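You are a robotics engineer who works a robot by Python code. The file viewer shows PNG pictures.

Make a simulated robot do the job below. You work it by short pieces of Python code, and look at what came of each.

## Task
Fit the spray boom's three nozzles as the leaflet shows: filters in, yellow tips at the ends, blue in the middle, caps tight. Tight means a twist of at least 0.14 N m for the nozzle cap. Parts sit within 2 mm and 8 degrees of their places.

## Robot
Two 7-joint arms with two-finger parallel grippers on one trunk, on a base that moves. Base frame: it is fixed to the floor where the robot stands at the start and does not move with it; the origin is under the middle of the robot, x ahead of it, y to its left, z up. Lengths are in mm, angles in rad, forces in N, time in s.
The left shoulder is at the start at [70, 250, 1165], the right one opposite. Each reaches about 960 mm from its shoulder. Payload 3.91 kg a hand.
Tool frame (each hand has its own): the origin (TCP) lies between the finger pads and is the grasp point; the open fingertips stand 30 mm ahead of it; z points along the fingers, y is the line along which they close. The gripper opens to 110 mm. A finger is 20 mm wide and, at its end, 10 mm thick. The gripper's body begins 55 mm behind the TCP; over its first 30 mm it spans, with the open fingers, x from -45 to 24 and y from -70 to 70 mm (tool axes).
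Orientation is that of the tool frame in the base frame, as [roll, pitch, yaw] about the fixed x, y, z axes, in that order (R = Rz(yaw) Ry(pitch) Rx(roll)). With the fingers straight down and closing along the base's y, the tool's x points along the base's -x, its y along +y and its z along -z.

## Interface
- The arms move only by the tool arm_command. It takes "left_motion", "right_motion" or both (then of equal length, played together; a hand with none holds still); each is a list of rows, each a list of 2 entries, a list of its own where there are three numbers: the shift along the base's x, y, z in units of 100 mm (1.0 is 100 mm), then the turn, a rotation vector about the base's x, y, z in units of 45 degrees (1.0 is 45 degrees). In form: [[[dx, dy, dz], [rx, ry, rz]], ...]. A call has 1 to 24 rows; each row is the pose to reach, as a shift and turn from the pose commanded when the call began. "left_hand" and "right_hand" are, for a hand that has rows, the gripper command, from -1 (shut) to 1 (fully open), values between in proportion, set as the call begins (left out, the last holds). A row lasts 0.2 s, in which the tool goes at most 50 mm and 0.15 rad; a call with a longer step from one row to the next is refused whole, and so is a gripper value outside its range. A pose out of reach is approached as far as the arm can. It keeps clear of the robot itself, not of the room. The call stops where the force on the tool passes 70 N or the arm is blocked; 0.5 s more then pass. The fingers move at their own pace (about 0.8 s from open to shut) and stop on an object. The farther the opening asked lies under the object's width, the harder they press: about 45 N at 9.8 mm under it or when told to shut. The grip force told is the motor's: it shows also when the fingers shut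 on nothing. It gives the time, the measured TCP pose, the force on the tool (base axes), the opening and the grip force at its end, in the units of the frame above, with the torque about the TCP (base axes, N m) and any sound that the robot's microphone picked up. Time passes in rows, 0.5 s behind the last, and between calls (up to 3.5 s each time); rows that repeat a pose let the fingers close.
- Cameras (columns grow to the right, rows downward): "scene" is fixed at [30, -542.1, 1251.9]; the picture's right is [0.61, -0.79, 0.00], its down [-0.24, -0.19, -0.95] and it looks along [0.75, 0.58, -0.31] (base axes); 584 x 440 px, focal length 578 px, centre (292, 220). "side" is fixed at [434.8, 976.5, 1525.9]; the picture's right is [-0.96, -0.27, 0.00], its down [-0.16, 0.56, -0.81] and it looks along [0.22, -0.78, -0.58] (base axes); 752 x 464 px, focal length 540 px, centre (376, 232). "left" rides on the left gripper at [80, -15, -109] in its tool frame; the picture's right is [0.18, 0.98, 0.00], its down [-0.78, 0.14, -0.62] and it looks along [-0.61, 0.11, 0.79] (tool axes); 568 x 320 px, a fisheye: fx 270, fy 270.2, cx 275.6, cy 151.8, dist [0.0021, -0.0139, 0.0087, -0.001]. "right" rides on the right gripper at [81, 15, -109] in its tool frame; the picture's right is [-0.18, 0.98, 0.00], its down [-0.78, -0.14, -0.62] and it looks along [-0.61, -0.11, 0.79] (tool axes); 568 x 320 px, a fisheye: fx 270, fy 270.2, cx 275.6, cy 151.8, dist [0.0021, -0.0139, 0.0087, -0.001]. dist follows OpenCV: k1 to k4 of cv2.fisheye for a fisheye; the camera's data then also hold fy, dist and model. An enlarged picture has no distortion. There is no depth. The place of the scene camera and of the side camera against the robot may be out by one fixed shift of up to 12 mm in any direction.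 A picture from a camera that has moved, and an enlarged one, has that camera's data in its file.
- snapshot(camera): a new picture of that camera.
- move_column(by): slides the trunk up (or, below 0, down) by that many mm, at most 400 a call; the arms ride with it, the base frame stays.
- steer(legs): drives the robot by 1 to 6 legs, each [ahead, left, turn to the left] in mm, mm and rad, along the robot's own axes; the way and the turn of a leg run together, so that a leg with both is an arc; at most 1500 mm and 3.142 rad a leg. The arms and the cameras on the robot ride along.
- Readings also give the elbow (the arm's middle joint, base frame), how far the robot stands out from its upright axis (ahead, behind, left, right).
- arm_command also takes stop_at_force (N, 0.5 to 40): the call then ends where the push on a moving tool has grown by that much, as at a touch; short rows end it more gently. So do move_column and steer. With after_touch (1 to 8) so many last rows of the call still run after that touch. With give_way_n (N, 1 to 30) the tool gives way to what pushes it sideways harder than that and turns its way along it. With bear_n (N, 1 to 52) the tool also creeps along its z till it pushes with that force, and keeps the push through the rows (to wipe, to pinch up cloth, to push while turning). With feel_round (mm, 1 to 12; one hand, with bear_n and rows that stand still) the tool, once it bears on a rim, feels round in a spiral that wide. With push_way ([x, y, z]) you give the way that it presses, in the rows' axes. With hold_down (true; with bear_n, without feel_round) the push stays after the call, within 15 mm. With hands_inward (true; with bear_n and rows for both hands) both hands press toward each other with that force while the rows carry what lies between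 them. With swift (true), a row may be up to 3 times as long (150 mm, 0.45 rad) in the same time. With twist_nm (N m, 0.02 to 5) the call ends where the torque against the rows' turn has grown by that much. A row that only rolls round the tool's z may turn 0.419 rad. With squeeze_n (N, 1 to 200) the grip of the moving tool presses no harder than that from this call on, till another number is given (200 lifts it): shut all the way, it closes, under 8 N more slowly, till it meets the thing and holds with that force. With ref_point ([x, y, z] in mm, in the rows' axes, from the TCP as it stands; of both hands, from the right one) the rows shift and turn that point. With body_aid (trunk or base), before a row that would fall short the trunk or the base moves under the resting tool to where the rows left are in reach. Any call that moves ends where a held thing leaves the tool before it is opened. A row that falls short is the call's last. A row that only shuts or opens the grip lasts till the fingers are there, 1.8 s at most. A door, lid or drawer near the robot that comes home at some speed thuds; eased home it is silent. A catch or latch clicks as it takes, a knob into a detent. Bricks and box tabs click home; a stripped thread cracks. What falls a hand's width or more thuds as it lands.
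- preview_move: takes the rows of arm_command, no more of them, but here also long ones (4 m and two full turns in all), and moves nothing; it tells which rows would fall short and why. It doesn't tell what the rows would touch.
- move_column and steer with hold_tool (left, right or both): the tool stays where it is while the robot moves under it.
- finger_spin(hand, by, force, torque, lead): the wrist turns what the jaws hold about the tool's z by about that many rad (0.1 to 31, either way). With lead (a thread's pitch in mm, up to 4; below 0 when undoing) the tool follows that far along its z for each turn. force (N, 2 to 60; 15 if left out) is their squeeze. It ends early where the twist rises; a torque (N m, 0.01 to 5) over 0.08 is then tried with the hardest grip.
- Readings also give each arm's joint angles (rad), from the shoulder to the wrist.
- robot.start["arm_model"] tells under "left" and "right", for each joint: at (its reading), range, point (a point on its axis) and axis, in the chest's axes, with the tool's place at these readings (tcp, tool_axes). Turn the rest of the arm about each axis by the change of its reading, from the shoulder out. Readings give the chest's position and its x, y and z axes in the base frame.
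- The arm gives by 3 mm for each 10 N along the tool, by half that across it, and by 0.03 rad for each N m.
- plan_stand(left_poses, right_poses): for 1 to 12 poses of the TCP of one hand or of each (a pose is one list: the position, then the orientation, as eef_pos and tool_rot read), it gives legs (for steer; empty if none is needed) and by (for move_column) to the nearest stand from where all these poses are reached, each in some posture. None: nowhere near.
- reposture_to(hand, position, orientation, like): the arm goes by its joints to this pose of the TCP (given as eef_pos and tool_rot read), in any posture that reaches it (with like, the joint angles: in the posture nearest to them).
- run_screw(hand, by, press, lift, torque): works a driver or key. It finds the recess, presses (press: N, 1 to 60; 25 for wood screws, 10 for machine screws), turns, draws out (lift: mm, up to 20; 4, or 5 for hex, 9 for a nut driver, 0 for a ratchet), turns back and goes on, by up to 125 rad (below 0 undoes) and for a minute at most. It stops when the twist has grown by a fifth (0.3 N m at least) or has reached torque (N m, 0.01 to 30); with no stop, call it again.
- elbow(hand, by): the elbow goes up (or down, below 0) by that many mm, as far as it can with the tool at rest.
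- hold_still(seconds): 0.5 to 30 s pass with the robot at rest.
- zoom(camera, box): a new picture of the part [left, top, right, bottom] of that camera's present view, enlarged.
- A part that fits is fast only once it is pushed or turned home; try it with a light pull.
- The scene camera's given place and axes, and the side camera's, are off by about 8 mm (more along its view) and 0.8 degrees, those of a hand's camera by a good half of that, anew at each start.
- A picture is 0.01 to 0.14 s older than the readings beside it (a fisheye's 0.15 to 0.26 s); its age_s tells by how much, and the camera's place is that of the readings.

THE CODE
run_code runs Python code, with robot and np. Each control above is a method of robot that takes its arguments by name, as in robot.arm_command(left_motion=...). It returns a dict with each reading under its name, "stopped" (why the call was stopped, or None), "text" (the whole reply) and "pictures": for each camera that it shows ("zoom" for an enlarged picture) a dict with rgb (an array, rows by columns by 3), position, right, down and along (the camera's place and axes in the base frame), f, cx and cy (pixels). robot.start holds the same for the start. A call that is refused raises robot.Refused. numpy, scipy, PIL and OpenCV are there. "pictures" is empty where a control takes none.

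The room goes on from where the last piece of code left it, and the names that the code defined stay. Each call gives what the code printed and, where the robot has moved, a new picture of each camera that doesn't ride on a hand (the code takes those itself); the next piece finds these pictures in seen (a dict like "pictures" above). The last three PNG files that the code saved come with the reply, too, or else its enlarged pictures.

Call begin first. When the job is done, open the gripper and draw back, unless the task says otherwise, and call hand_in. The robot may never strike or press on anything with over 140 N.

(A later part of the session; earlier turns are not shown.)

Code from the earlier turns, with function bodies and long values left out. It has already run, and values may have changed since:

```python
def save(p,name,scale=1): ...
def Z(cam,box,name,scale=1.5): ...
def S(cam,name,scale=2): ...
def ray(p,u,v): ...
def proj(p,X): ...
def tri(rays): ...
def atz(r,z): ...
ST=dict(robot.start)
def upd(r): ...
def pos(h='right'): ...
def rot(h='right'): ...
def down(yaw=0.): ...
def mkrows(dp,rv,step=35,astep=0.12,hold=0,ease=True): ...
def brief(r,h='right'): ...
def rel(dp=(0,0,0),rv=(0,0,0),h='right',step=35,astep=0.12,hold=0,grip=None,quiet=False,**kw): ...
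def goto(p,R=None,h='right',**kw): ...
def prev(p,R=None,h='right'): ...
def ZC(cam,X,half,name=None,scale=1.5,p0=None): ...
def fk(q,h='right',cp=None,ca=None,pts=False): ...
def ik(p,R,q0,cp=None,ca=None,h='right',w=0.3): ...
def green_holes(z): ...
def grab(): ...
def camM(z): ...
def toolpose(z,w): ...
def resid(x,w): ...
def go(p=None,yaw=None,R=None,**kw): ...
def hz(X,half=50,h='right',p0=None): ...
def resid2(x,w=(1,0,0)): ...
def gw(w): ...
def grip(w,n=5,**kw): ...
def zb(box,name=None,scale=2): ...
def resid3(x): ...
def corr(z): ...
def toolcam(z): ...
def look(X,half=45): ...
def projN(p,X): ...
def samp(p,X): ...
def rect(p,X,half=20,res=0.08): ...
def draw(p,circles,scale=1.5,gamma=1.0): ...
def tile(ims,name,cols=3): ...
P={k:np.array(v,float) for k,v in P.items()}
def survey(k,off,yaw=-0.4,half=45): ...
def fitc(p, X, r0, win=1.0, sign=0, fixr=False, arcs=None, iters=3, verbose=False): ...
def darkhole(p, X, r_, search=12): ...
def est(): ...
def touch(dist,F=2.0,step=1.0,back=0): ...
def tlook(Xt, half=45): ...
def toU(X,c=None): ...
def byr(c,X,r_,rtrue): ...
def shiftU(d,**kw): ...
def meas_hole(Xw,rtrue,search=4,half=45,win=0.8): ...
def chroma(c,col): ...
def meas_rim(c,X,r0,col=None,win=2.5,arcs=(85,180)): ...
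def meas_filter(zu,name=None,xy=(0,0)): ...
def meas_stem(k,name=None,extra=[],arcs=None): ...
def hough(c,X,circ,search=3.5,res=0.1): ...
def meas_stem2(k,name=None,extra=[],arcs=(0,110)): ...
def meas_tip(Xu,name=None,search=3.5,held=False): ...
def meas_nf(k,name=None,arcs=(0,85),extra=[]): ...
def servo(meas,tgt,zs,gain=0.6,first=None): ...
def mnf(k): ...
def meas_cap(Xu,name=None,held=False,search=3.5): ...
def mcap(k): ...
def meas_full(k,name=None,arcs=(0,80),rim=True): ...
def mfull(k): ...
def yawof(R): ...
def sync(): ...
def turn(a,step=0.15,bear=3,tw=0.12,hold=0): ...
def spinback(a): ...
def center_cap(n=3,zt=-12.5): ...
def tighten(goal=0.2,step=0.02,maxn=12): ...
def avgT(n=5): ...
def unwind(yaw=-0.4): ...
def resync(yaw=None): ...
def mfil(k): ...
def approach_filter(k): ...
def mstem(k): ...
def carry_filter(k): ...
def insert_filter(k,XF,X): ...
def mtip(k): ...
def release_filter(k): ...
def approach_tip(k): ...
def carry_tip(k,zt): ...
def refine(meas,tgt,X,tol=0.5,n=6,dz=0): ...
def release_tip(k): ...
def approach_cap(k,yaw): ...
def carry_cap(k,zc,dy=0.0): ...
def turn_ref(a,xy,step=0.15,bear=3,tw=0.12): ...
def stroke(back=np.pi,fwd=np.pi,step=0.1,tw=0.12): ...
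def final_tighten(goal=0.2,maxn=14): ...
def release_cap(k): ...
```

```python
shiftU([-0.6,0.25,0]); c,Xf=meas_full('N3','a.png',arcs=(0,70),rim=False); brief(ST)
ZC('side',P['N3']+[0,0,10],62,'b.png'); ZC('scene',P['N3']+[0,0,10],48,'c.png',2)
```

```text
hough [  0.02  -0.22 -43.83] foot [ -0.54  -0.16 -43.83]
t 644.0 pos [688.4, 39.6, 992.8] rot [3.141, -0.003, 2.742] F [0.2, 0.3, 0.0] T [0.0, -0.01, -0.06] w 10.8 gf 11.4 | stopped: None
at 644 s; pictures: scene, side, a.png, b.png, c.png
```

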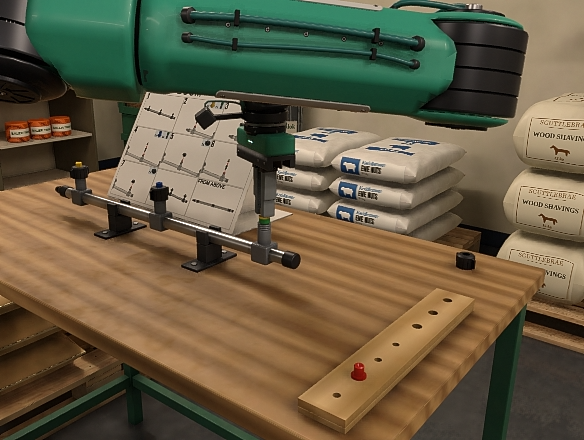

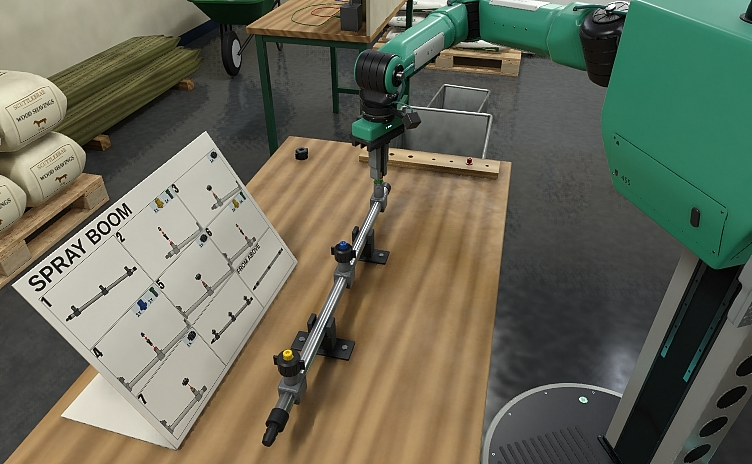

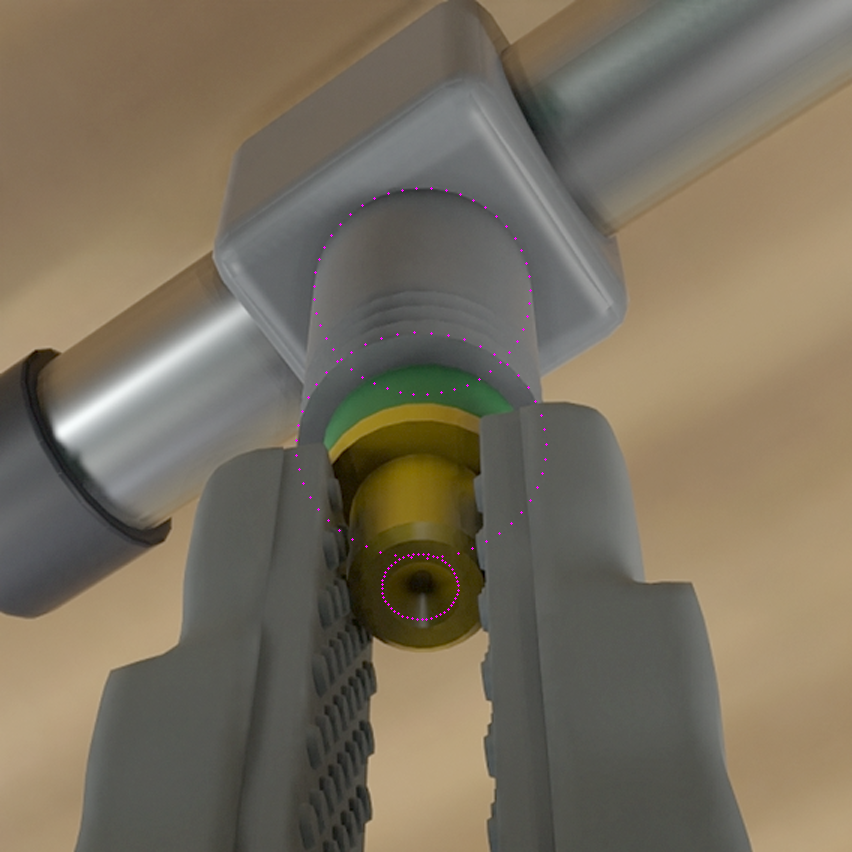

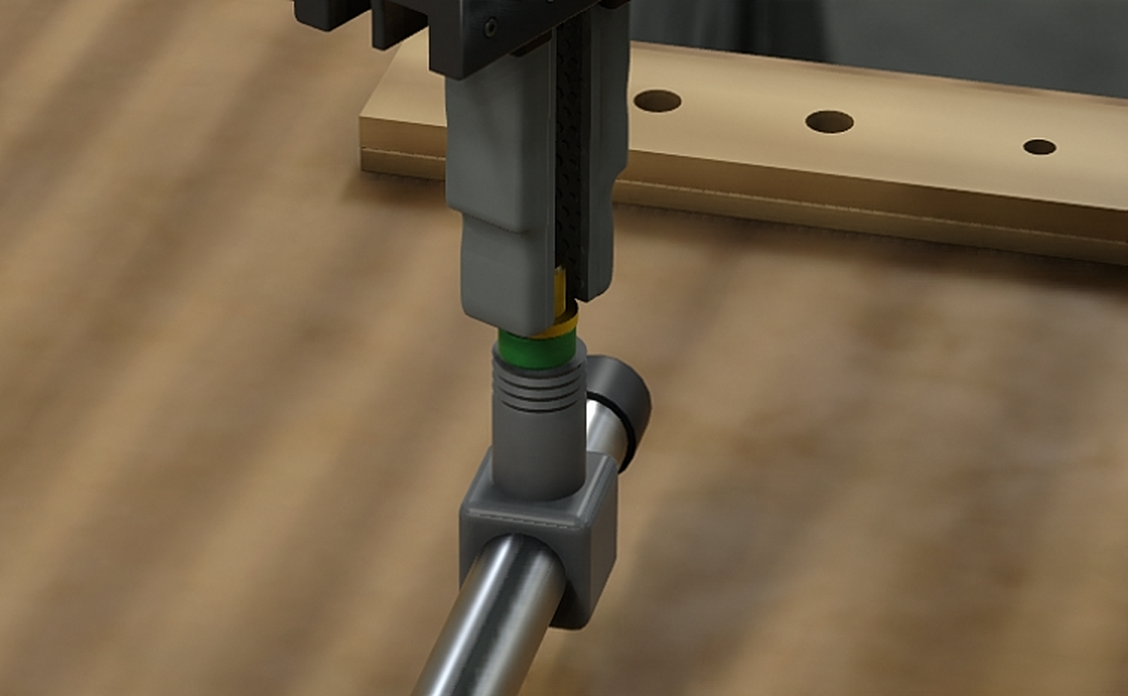

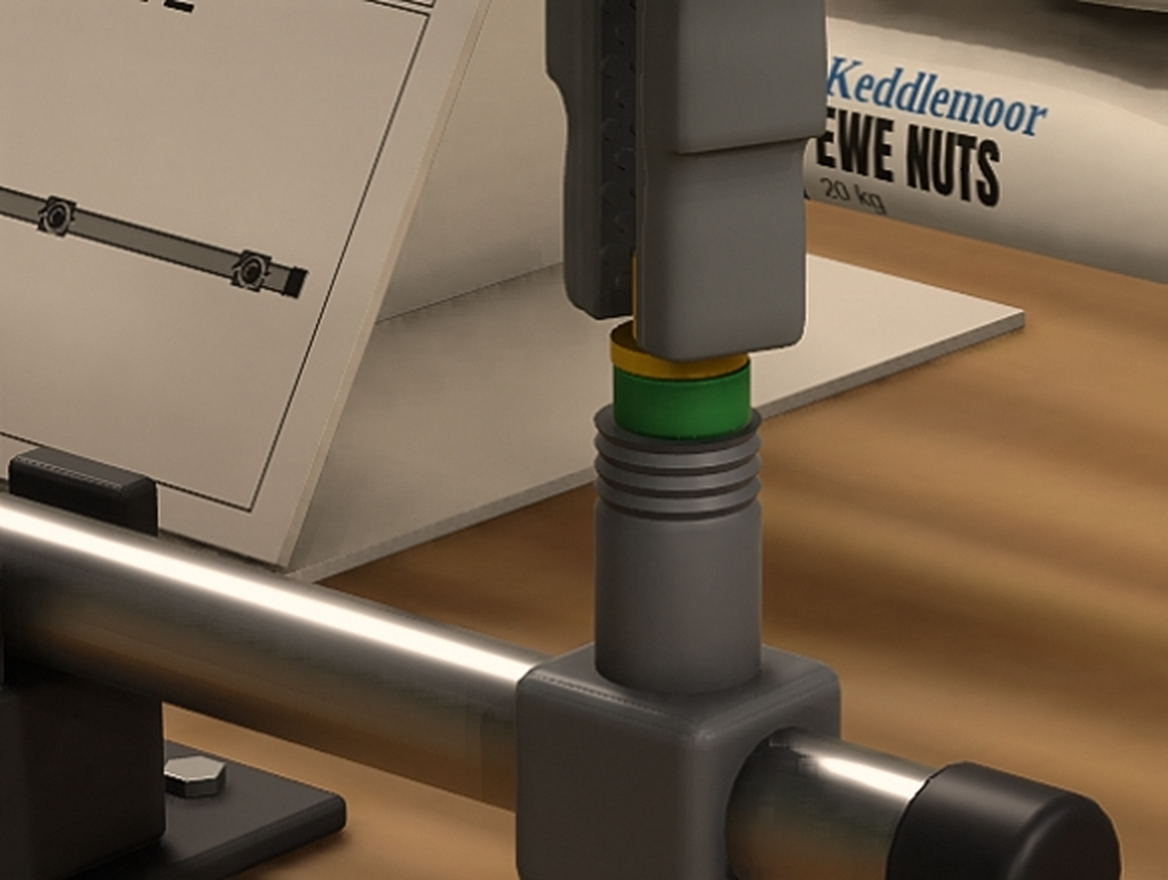

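```python
release_tip('N3'); XC0=approach_cap('C3',-2.28); print(XC0)
```

```text
t 645.2 pos [688.5, 39.6, 993.0] rot [3.141, -0.005, 2.742] F [0.4, -0.7, 0.1] T [0.01, -0.04, -0.03] w 25.6 gf 0.0 | stopped: None
  hough [  0.23  -0.75 -65.44] foot [  0.16  -0.79 -65.44] rim [  0.31  -0.73 -65.44] 10.99 by-r [  0.08  -0.69 -64.94]
  tip hough [  0.48  -0.71 -42.44] body [ -0.15  -0.67 -43.44] 6.06 flange [  0.4   -0.79 -57.44] 9.0 by-r [  0.18  -0.75 -41.97]
  tilt err mrad [-2.99  0.72  2.03] pos err [-2.58  0.73 -0.42]
t 655.1 pos [958.8, -187.0, 921.7] rot [3.141, 0.002, 0.864] F [0.0, -0.3, -0.4] T [0.0, -0.01, 0.0] w 56.0 gf 0.1 | stopped: None
[1.04, 1.196, -1.131, 0.953, -1.691, 1.412, -0.59]
  cap hough [  0.79   1.33 -48.77] top [  0.78   1.28 -48.77] 12.96 by-r [  1.04   1.24 -49.29]
  cap hough [ -0.11   0.62 -33.49] top [ -0.07   0.67 -33.49] 13.04 by-r [ -0.33   0.72 -33.02]
  cap hough [ -1.65  -0.88 -20.88] top [ -1.7   -0.87 -20.88] 13.01 by-r [ -1.76  -0.85 -20.78]
  cap hough [  0.69  -0.51 -13.39] top [  0.76  -0.46 -13.39] 13.03 by-r [  0.59  -0.43 -13.14]
  cap hough [  0.74   0.39 -12.62] top [  0.74   0.35 -12.62] 12.97 by-r [  0.92   0.32 -12.9 ]
  cap hough [  0.03   0.02 -11.09] top [ -0.05   0.05 -11.09] 12.89 by-r [  0.61  -0.08 -12.1 ]
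[  0.28  -0.01 -11.59]
at 661 s; pictures: scene, side, b.png, c.png, a.png
```

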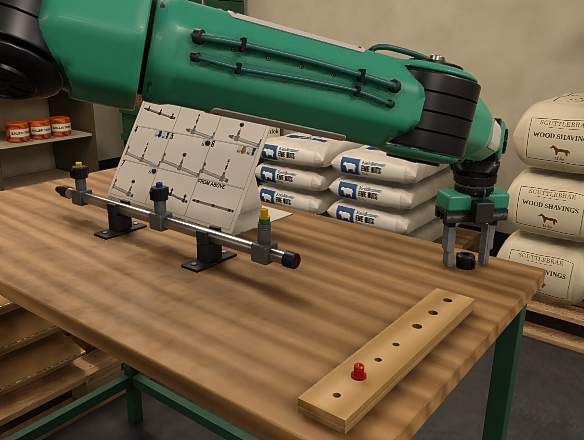

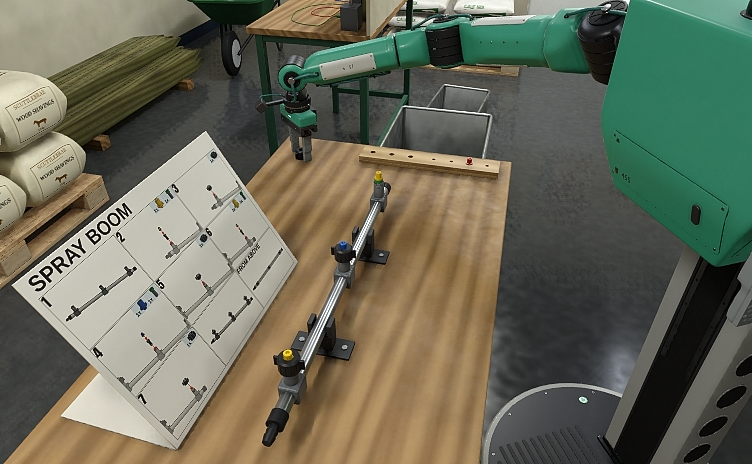

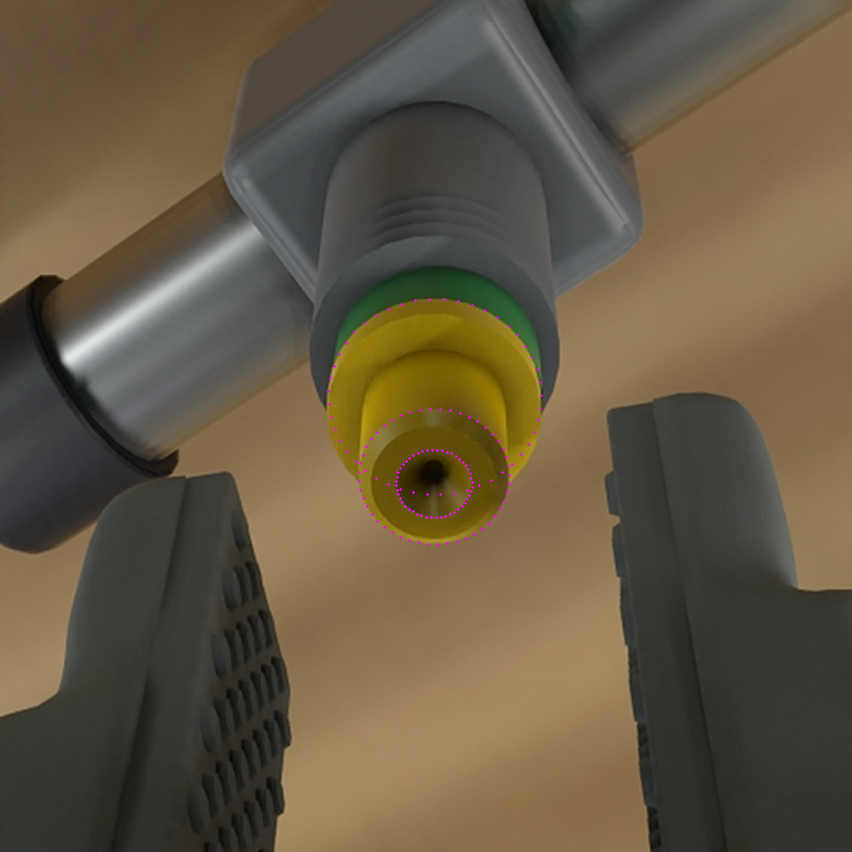

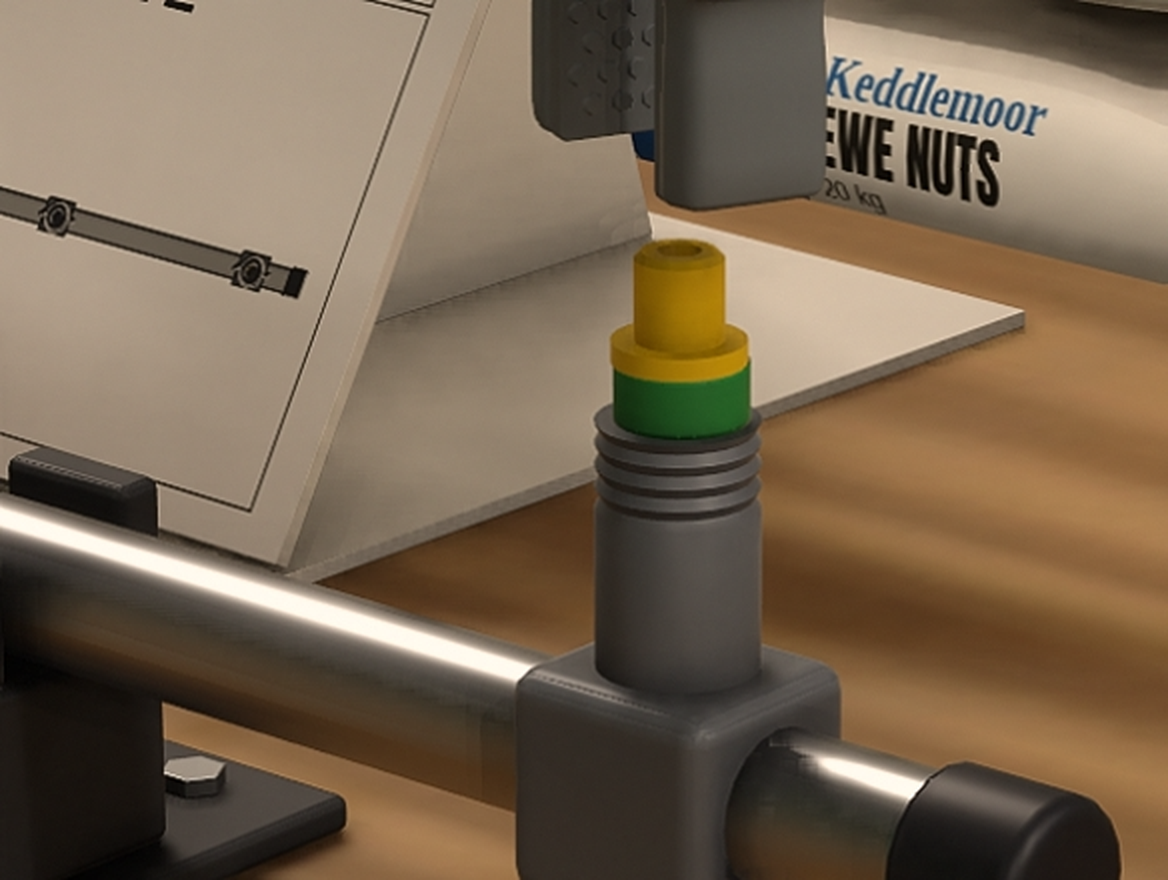

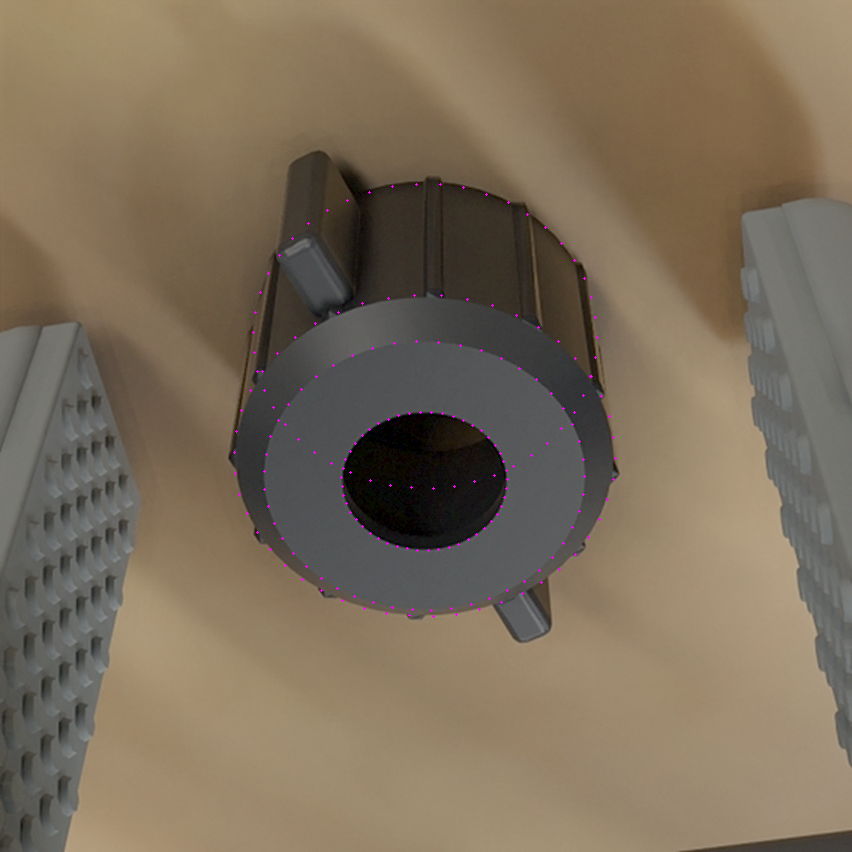

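```python
XC,X=carry_cap('N3',-12.1,0.0)
```

```text
t 665.0 pos [958.8, -188.0, 883.2] rot [3.14, 0.004, 0.864] F [0.7, -0.2, 0.3] T [-0.02, -0.02, -0.01] w 30.4 gf 12.1 | stopped: None
  cap hough [  0.7   0.  -12.1] top [  0.66  -0.04 -12.1 ] 13.02 by-r [  0.56  -0.02 -11.94]
  tilt err mrad [ 1.47 -0.11  0.79] pos err [-0.31  0.69 -1.34]
t 674.9 pos [688.3, 40.1, 1034.9] rot [3.139, -0.001, 2.741] F [0.3, -0.4, -0.1] T [0.01, 0.0, -0.01] w 30.4 gf 12.3 | stopped: None
  cap hough [  0.7   0.  -12.1] top [  0.67  -0.04 -12.1 ] 12.99 by-r [  0.73  -0.05 -12.19]
  hough [ -0.4    0.65 -86.49] foot [ -0.44   0.57 -86.49] rim [ -0.4    0.64 -86.49] 10.92 by-r [ -0.09   0.58 -87.27]
  hough [ -0.9   -0.29 -66.45] foot [ -0.93  -0.36 -66.45] rim [ -0.82  -0.31 -66.45] 10.96 by-r [ -0.84  -0.31 -66.43]
  hough [  1.45   0.01 -60.53] foot [  1.32  -0.07 -60.53] rim [  1.6   -0.06 -60.53] 11.06 by-r [  0.86   0.07 -58.99]
  hough [  1.53   0.61 -50.27] foot [  1.02   0.72 -50.27]
  hough [  0.9    0.27 -44.88] foot [  0.36   0.37 -44.88]
  hough [  1.95  -0.15 -42.83] foot [  1.51  -0.05 -42.83]
  hough [  0.27  -0.96 -41.85] foot [  0.29  -0.97 -41.85]
  hough [  0.39   0.44 -41.05] foot [ -0.05   0.61 -41.05]
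  hough [  0.4    0.27 -41.1 ] foot [ -0.06   0.42 -41.1 ]
  hough [  1.28  -0.19 -41.51] foot [  0.8   -0.08 -41.51]
[  0.67  -0.04 -12.1 ] [  0.8   -0.08 -41.51] [-0.6, 0.2, 0.7]
at 685 s; pictures: scene, side, a.png, b.png, c.png
```

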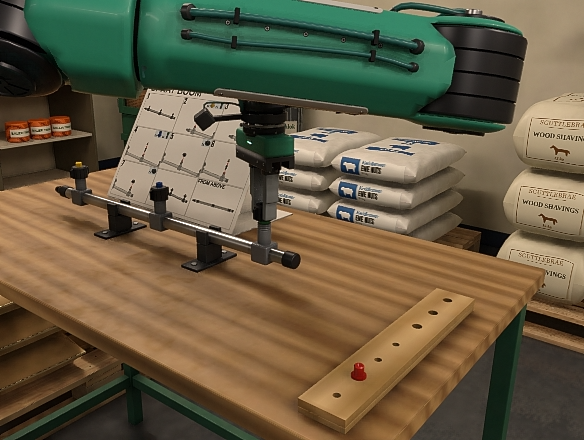

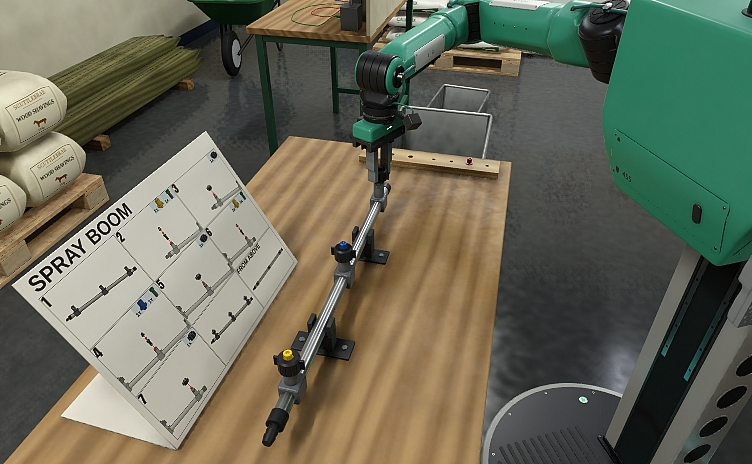

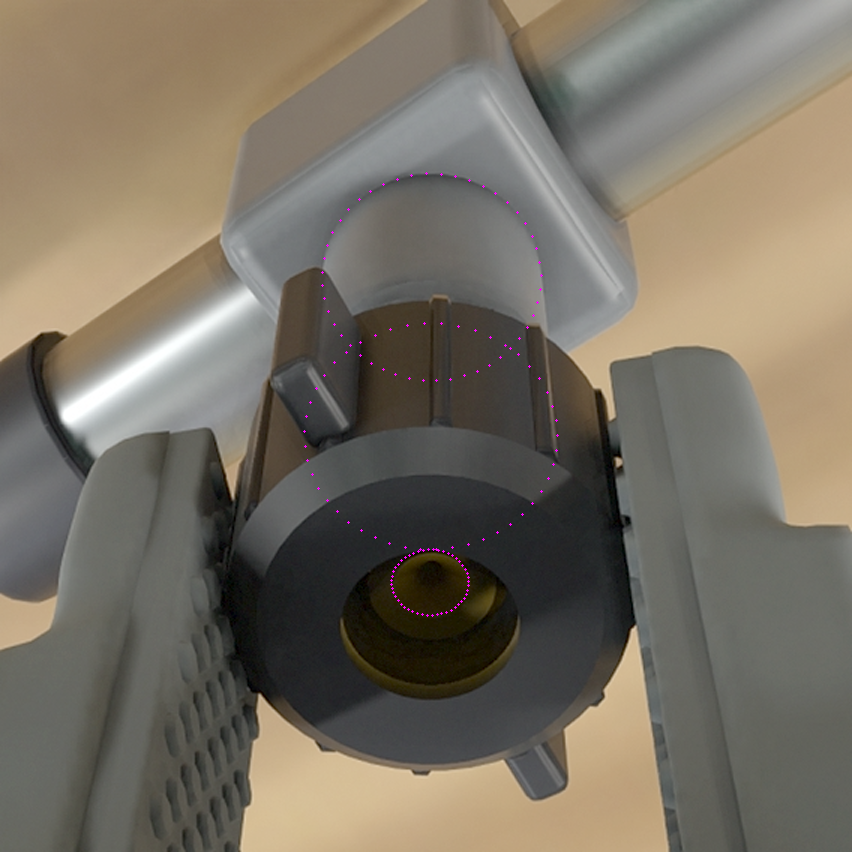

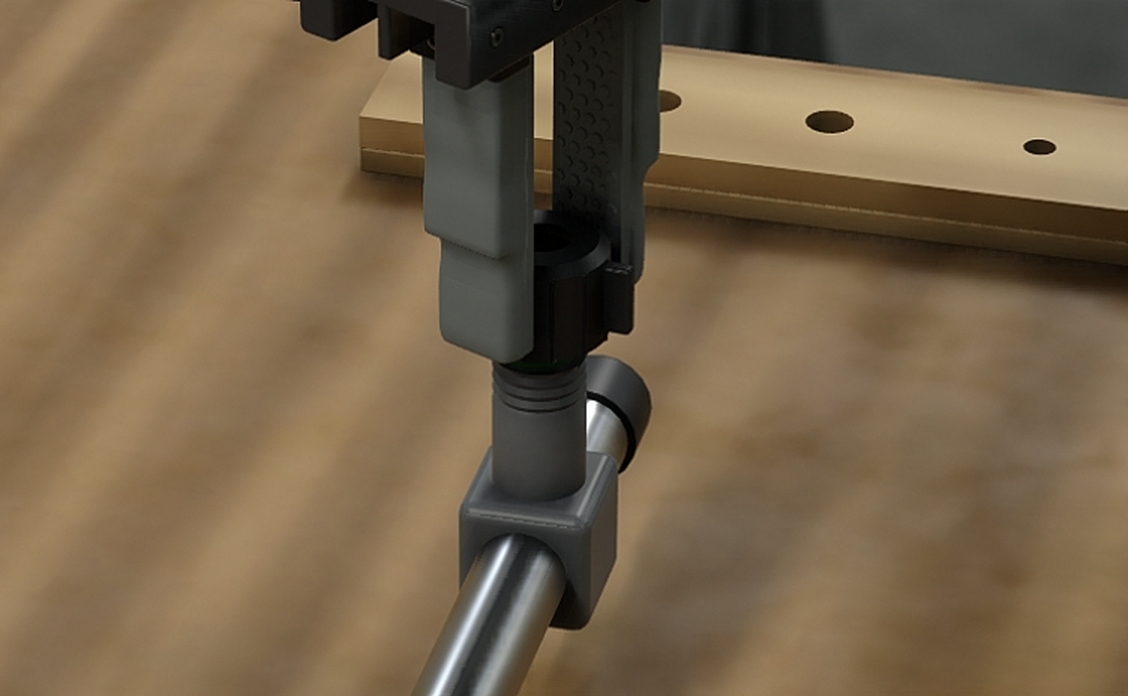

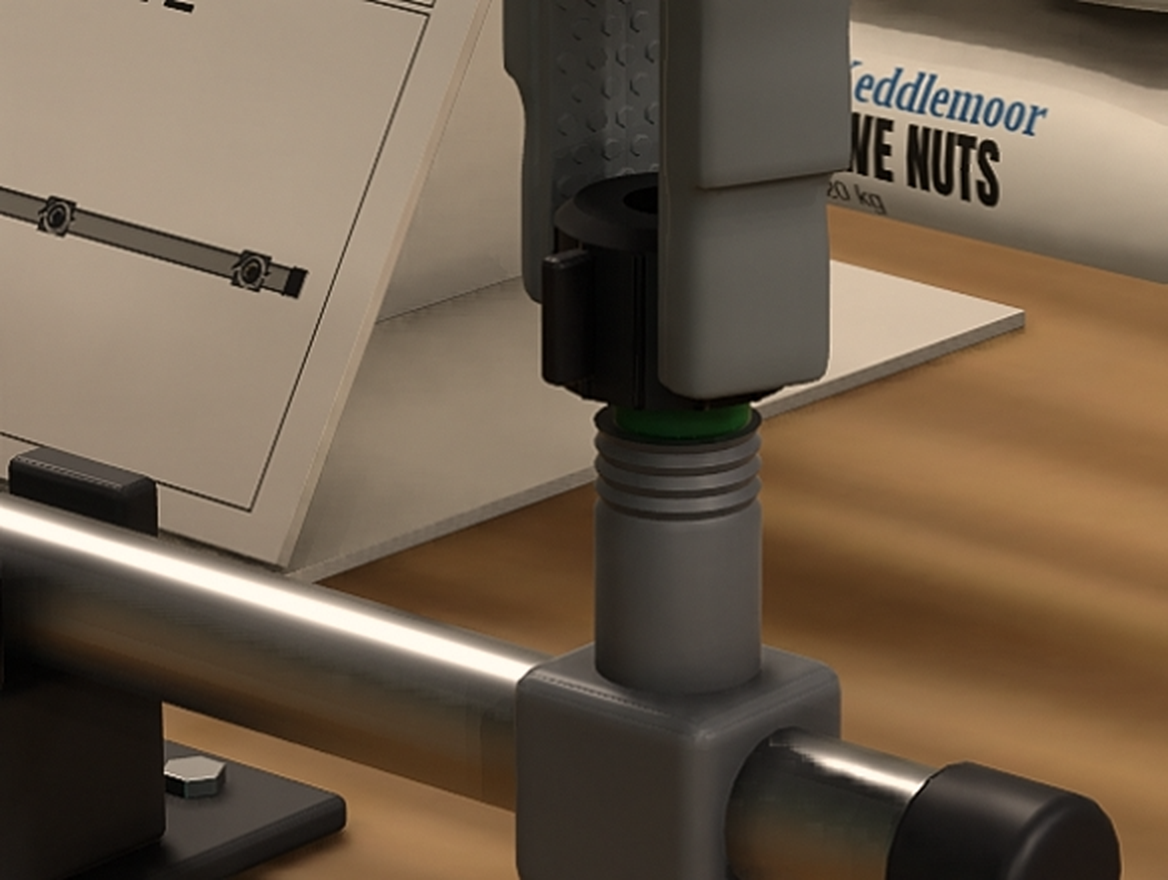

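```python
shiftU([0.3,0,-0.5]); X=mfull('N3')
X=refine(lambda:mfull('N3'),(XC[0]-0.4,XC[1]),X,n=3,tol=0.6)
r=touch(12,F=3.5,step=0.5); X=mfull('N3'); c,Xt,XC2=meas_cap([0.6,0,-12.1])
ZC('side',P['N3']+[0,0,10],62,'b.png'); ZC('scene',P['N3']+[0,0,10],48,'c.png',2)
print(ST['right_joint angles'],ST['right_elbow'])
```

```text
hough [  1.64  -0.22 -41.9 ] foot [  1.16  -0.1  -41.9 ]
  hough [  1.16  -0.25 -42.2 ] foot [  0.69  -0.15 -42.2 ]
t 690.3 pos [687.0, 40.2, 985.9] rot [3.139, -0.001, 2.741] F [0.5, 0.3, -1.0] T [0.0, -0.02, -0.03] w 30.4 gf 11.8 | stopped: stopped in row 17 (right hand): the force on the tool changed by as much as was asked; the commanded pose now lies on the row's line, as far along as the tool got
  est [687.58  40.49 985.88]
  hough [  0.26  -0.37 -36.58] foot [ -0.21  -0.24 -36.58]
  cap hough [  0.5   0.  -12.1] top [  0.5   -0.06 -12.1 ] 12.96 by-r [  0.75  -0.1  -12.48]
[0.99, 1.347, -1.14, 2.112, -1.747, 1.511, -1.452] [565.1, -310.4, 1199.6]
at 690 s; pictures: scene, side, a.png, b.png, c.png
```

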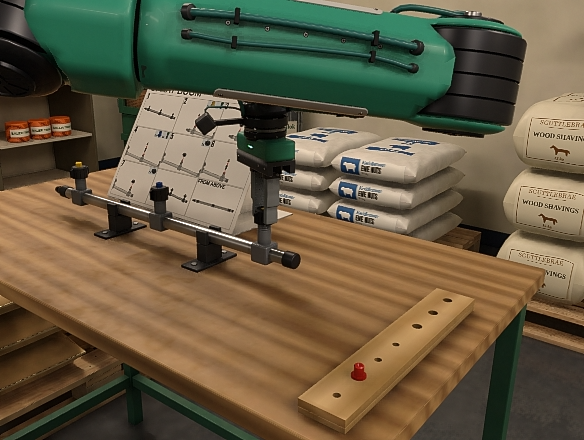

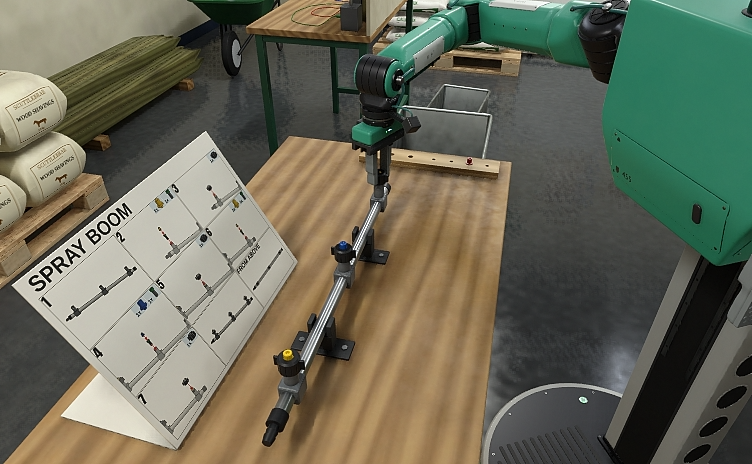

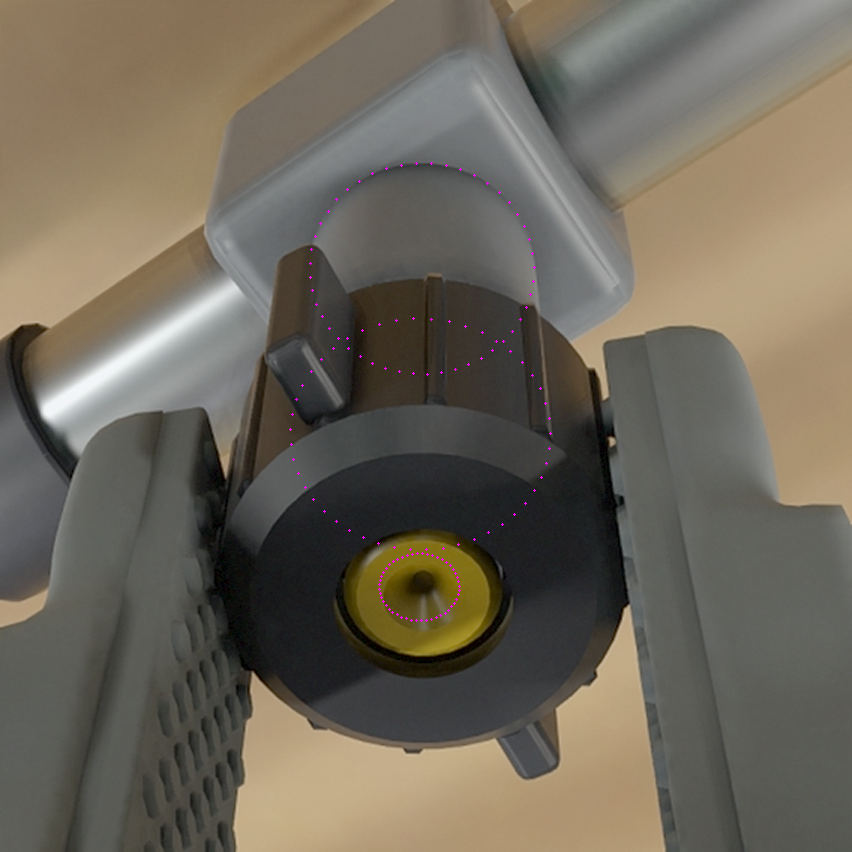

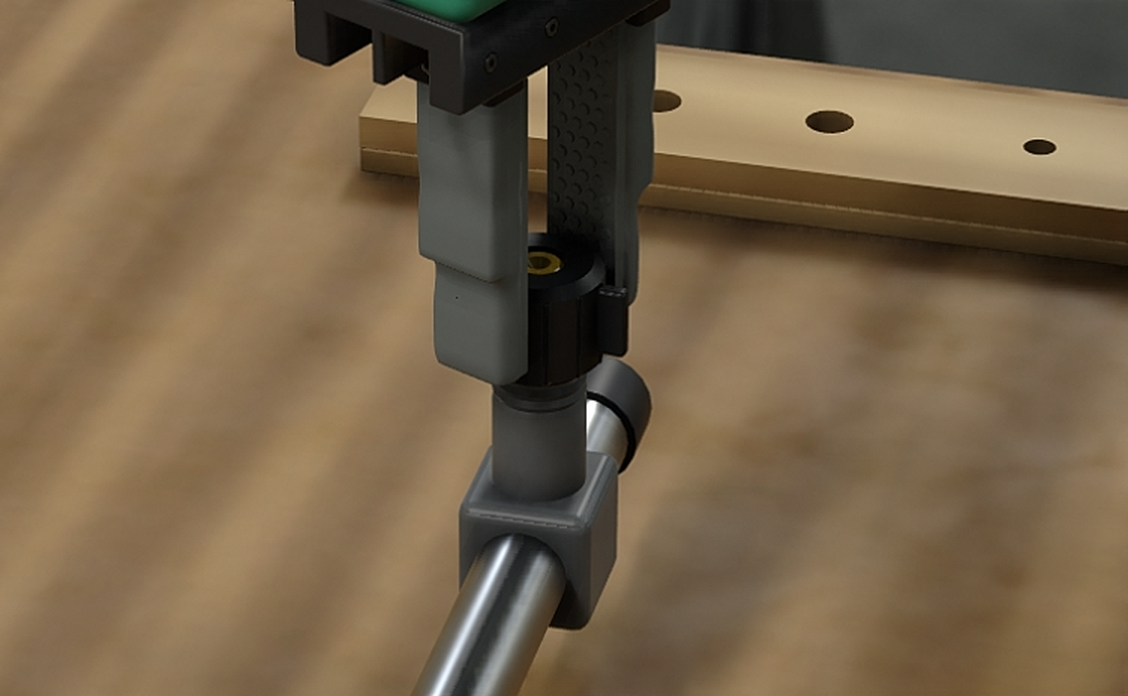

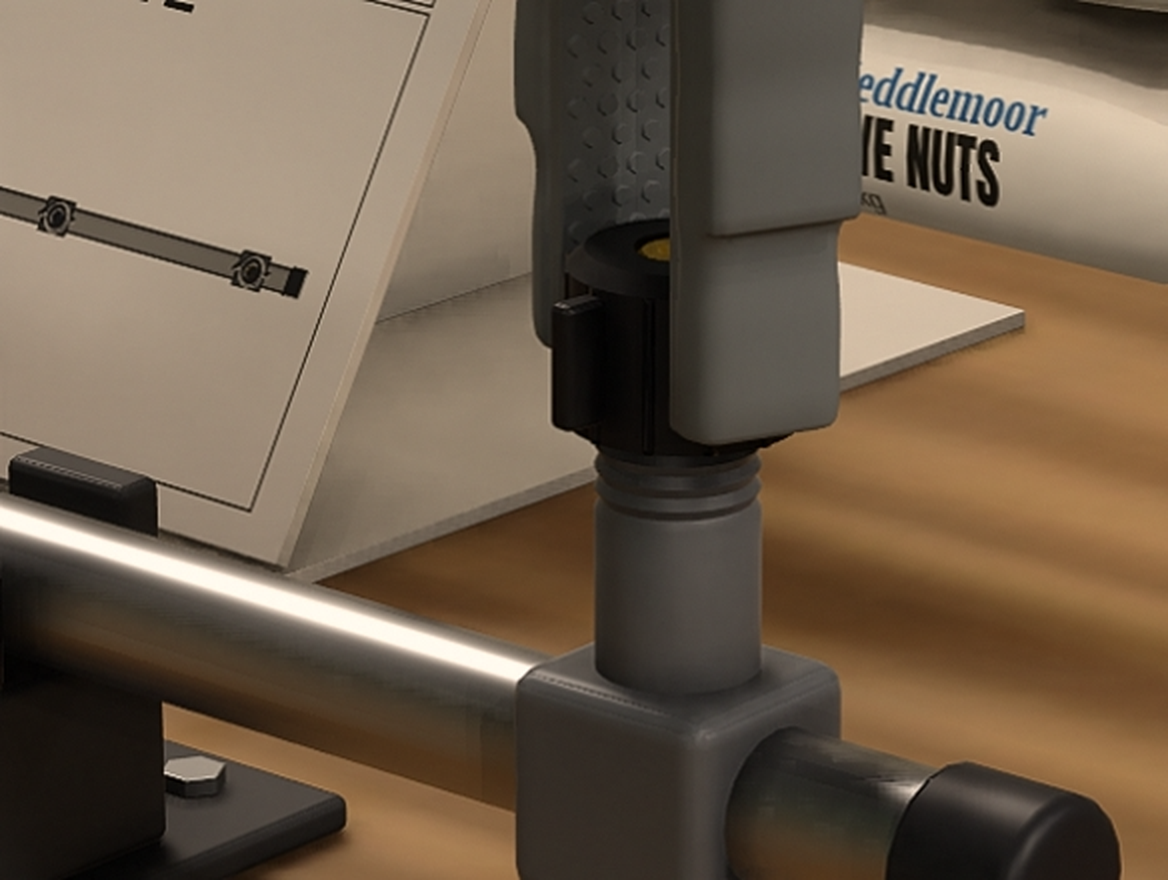

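```python
shiftU([-0.55,0,0.3]); X=mfull('N3'); ZC('scene',P['N3']+[0,0,10],48,'b.png',2)
r=touch(8,F=3.5,step=0.5); X=mfull('N3'); c,Xt,XC2=meas_cap([0.6,0,-12.1])
ZC('scene',P['N3']+[0,0,10],48,'c.png',2)
```

```text
hough [  1.26   0.09 -35.93] foot [  0.75   0.27 -35.93]
t 693.1 pos [686.8, 41.5, 981.8] rot [3.137, -0.001, 2.741] F [0.3, 1.5, 1.0] T [0.02, -0.01, -0.03] w 30.4 gf 12.4 | stopped: stopped in row 7 (right hand): the force on the tool changed by as much as was asked; the commanded pose now lies on the row's line, as far along as the tool got
  est [686.78  40.95 981.82]
  hough [  0.64  -0.24 -32.52] foot [  0.21  -0.15 -32.52]
  cap hough [  0.4   0.  -12.1] top [  0.36  -0.02 -12.1 ] 12.96 by-r [  0.59  -0.06 -12.45]
at 693 s; pictures: scene, side, b.png, a.png, c.png
```

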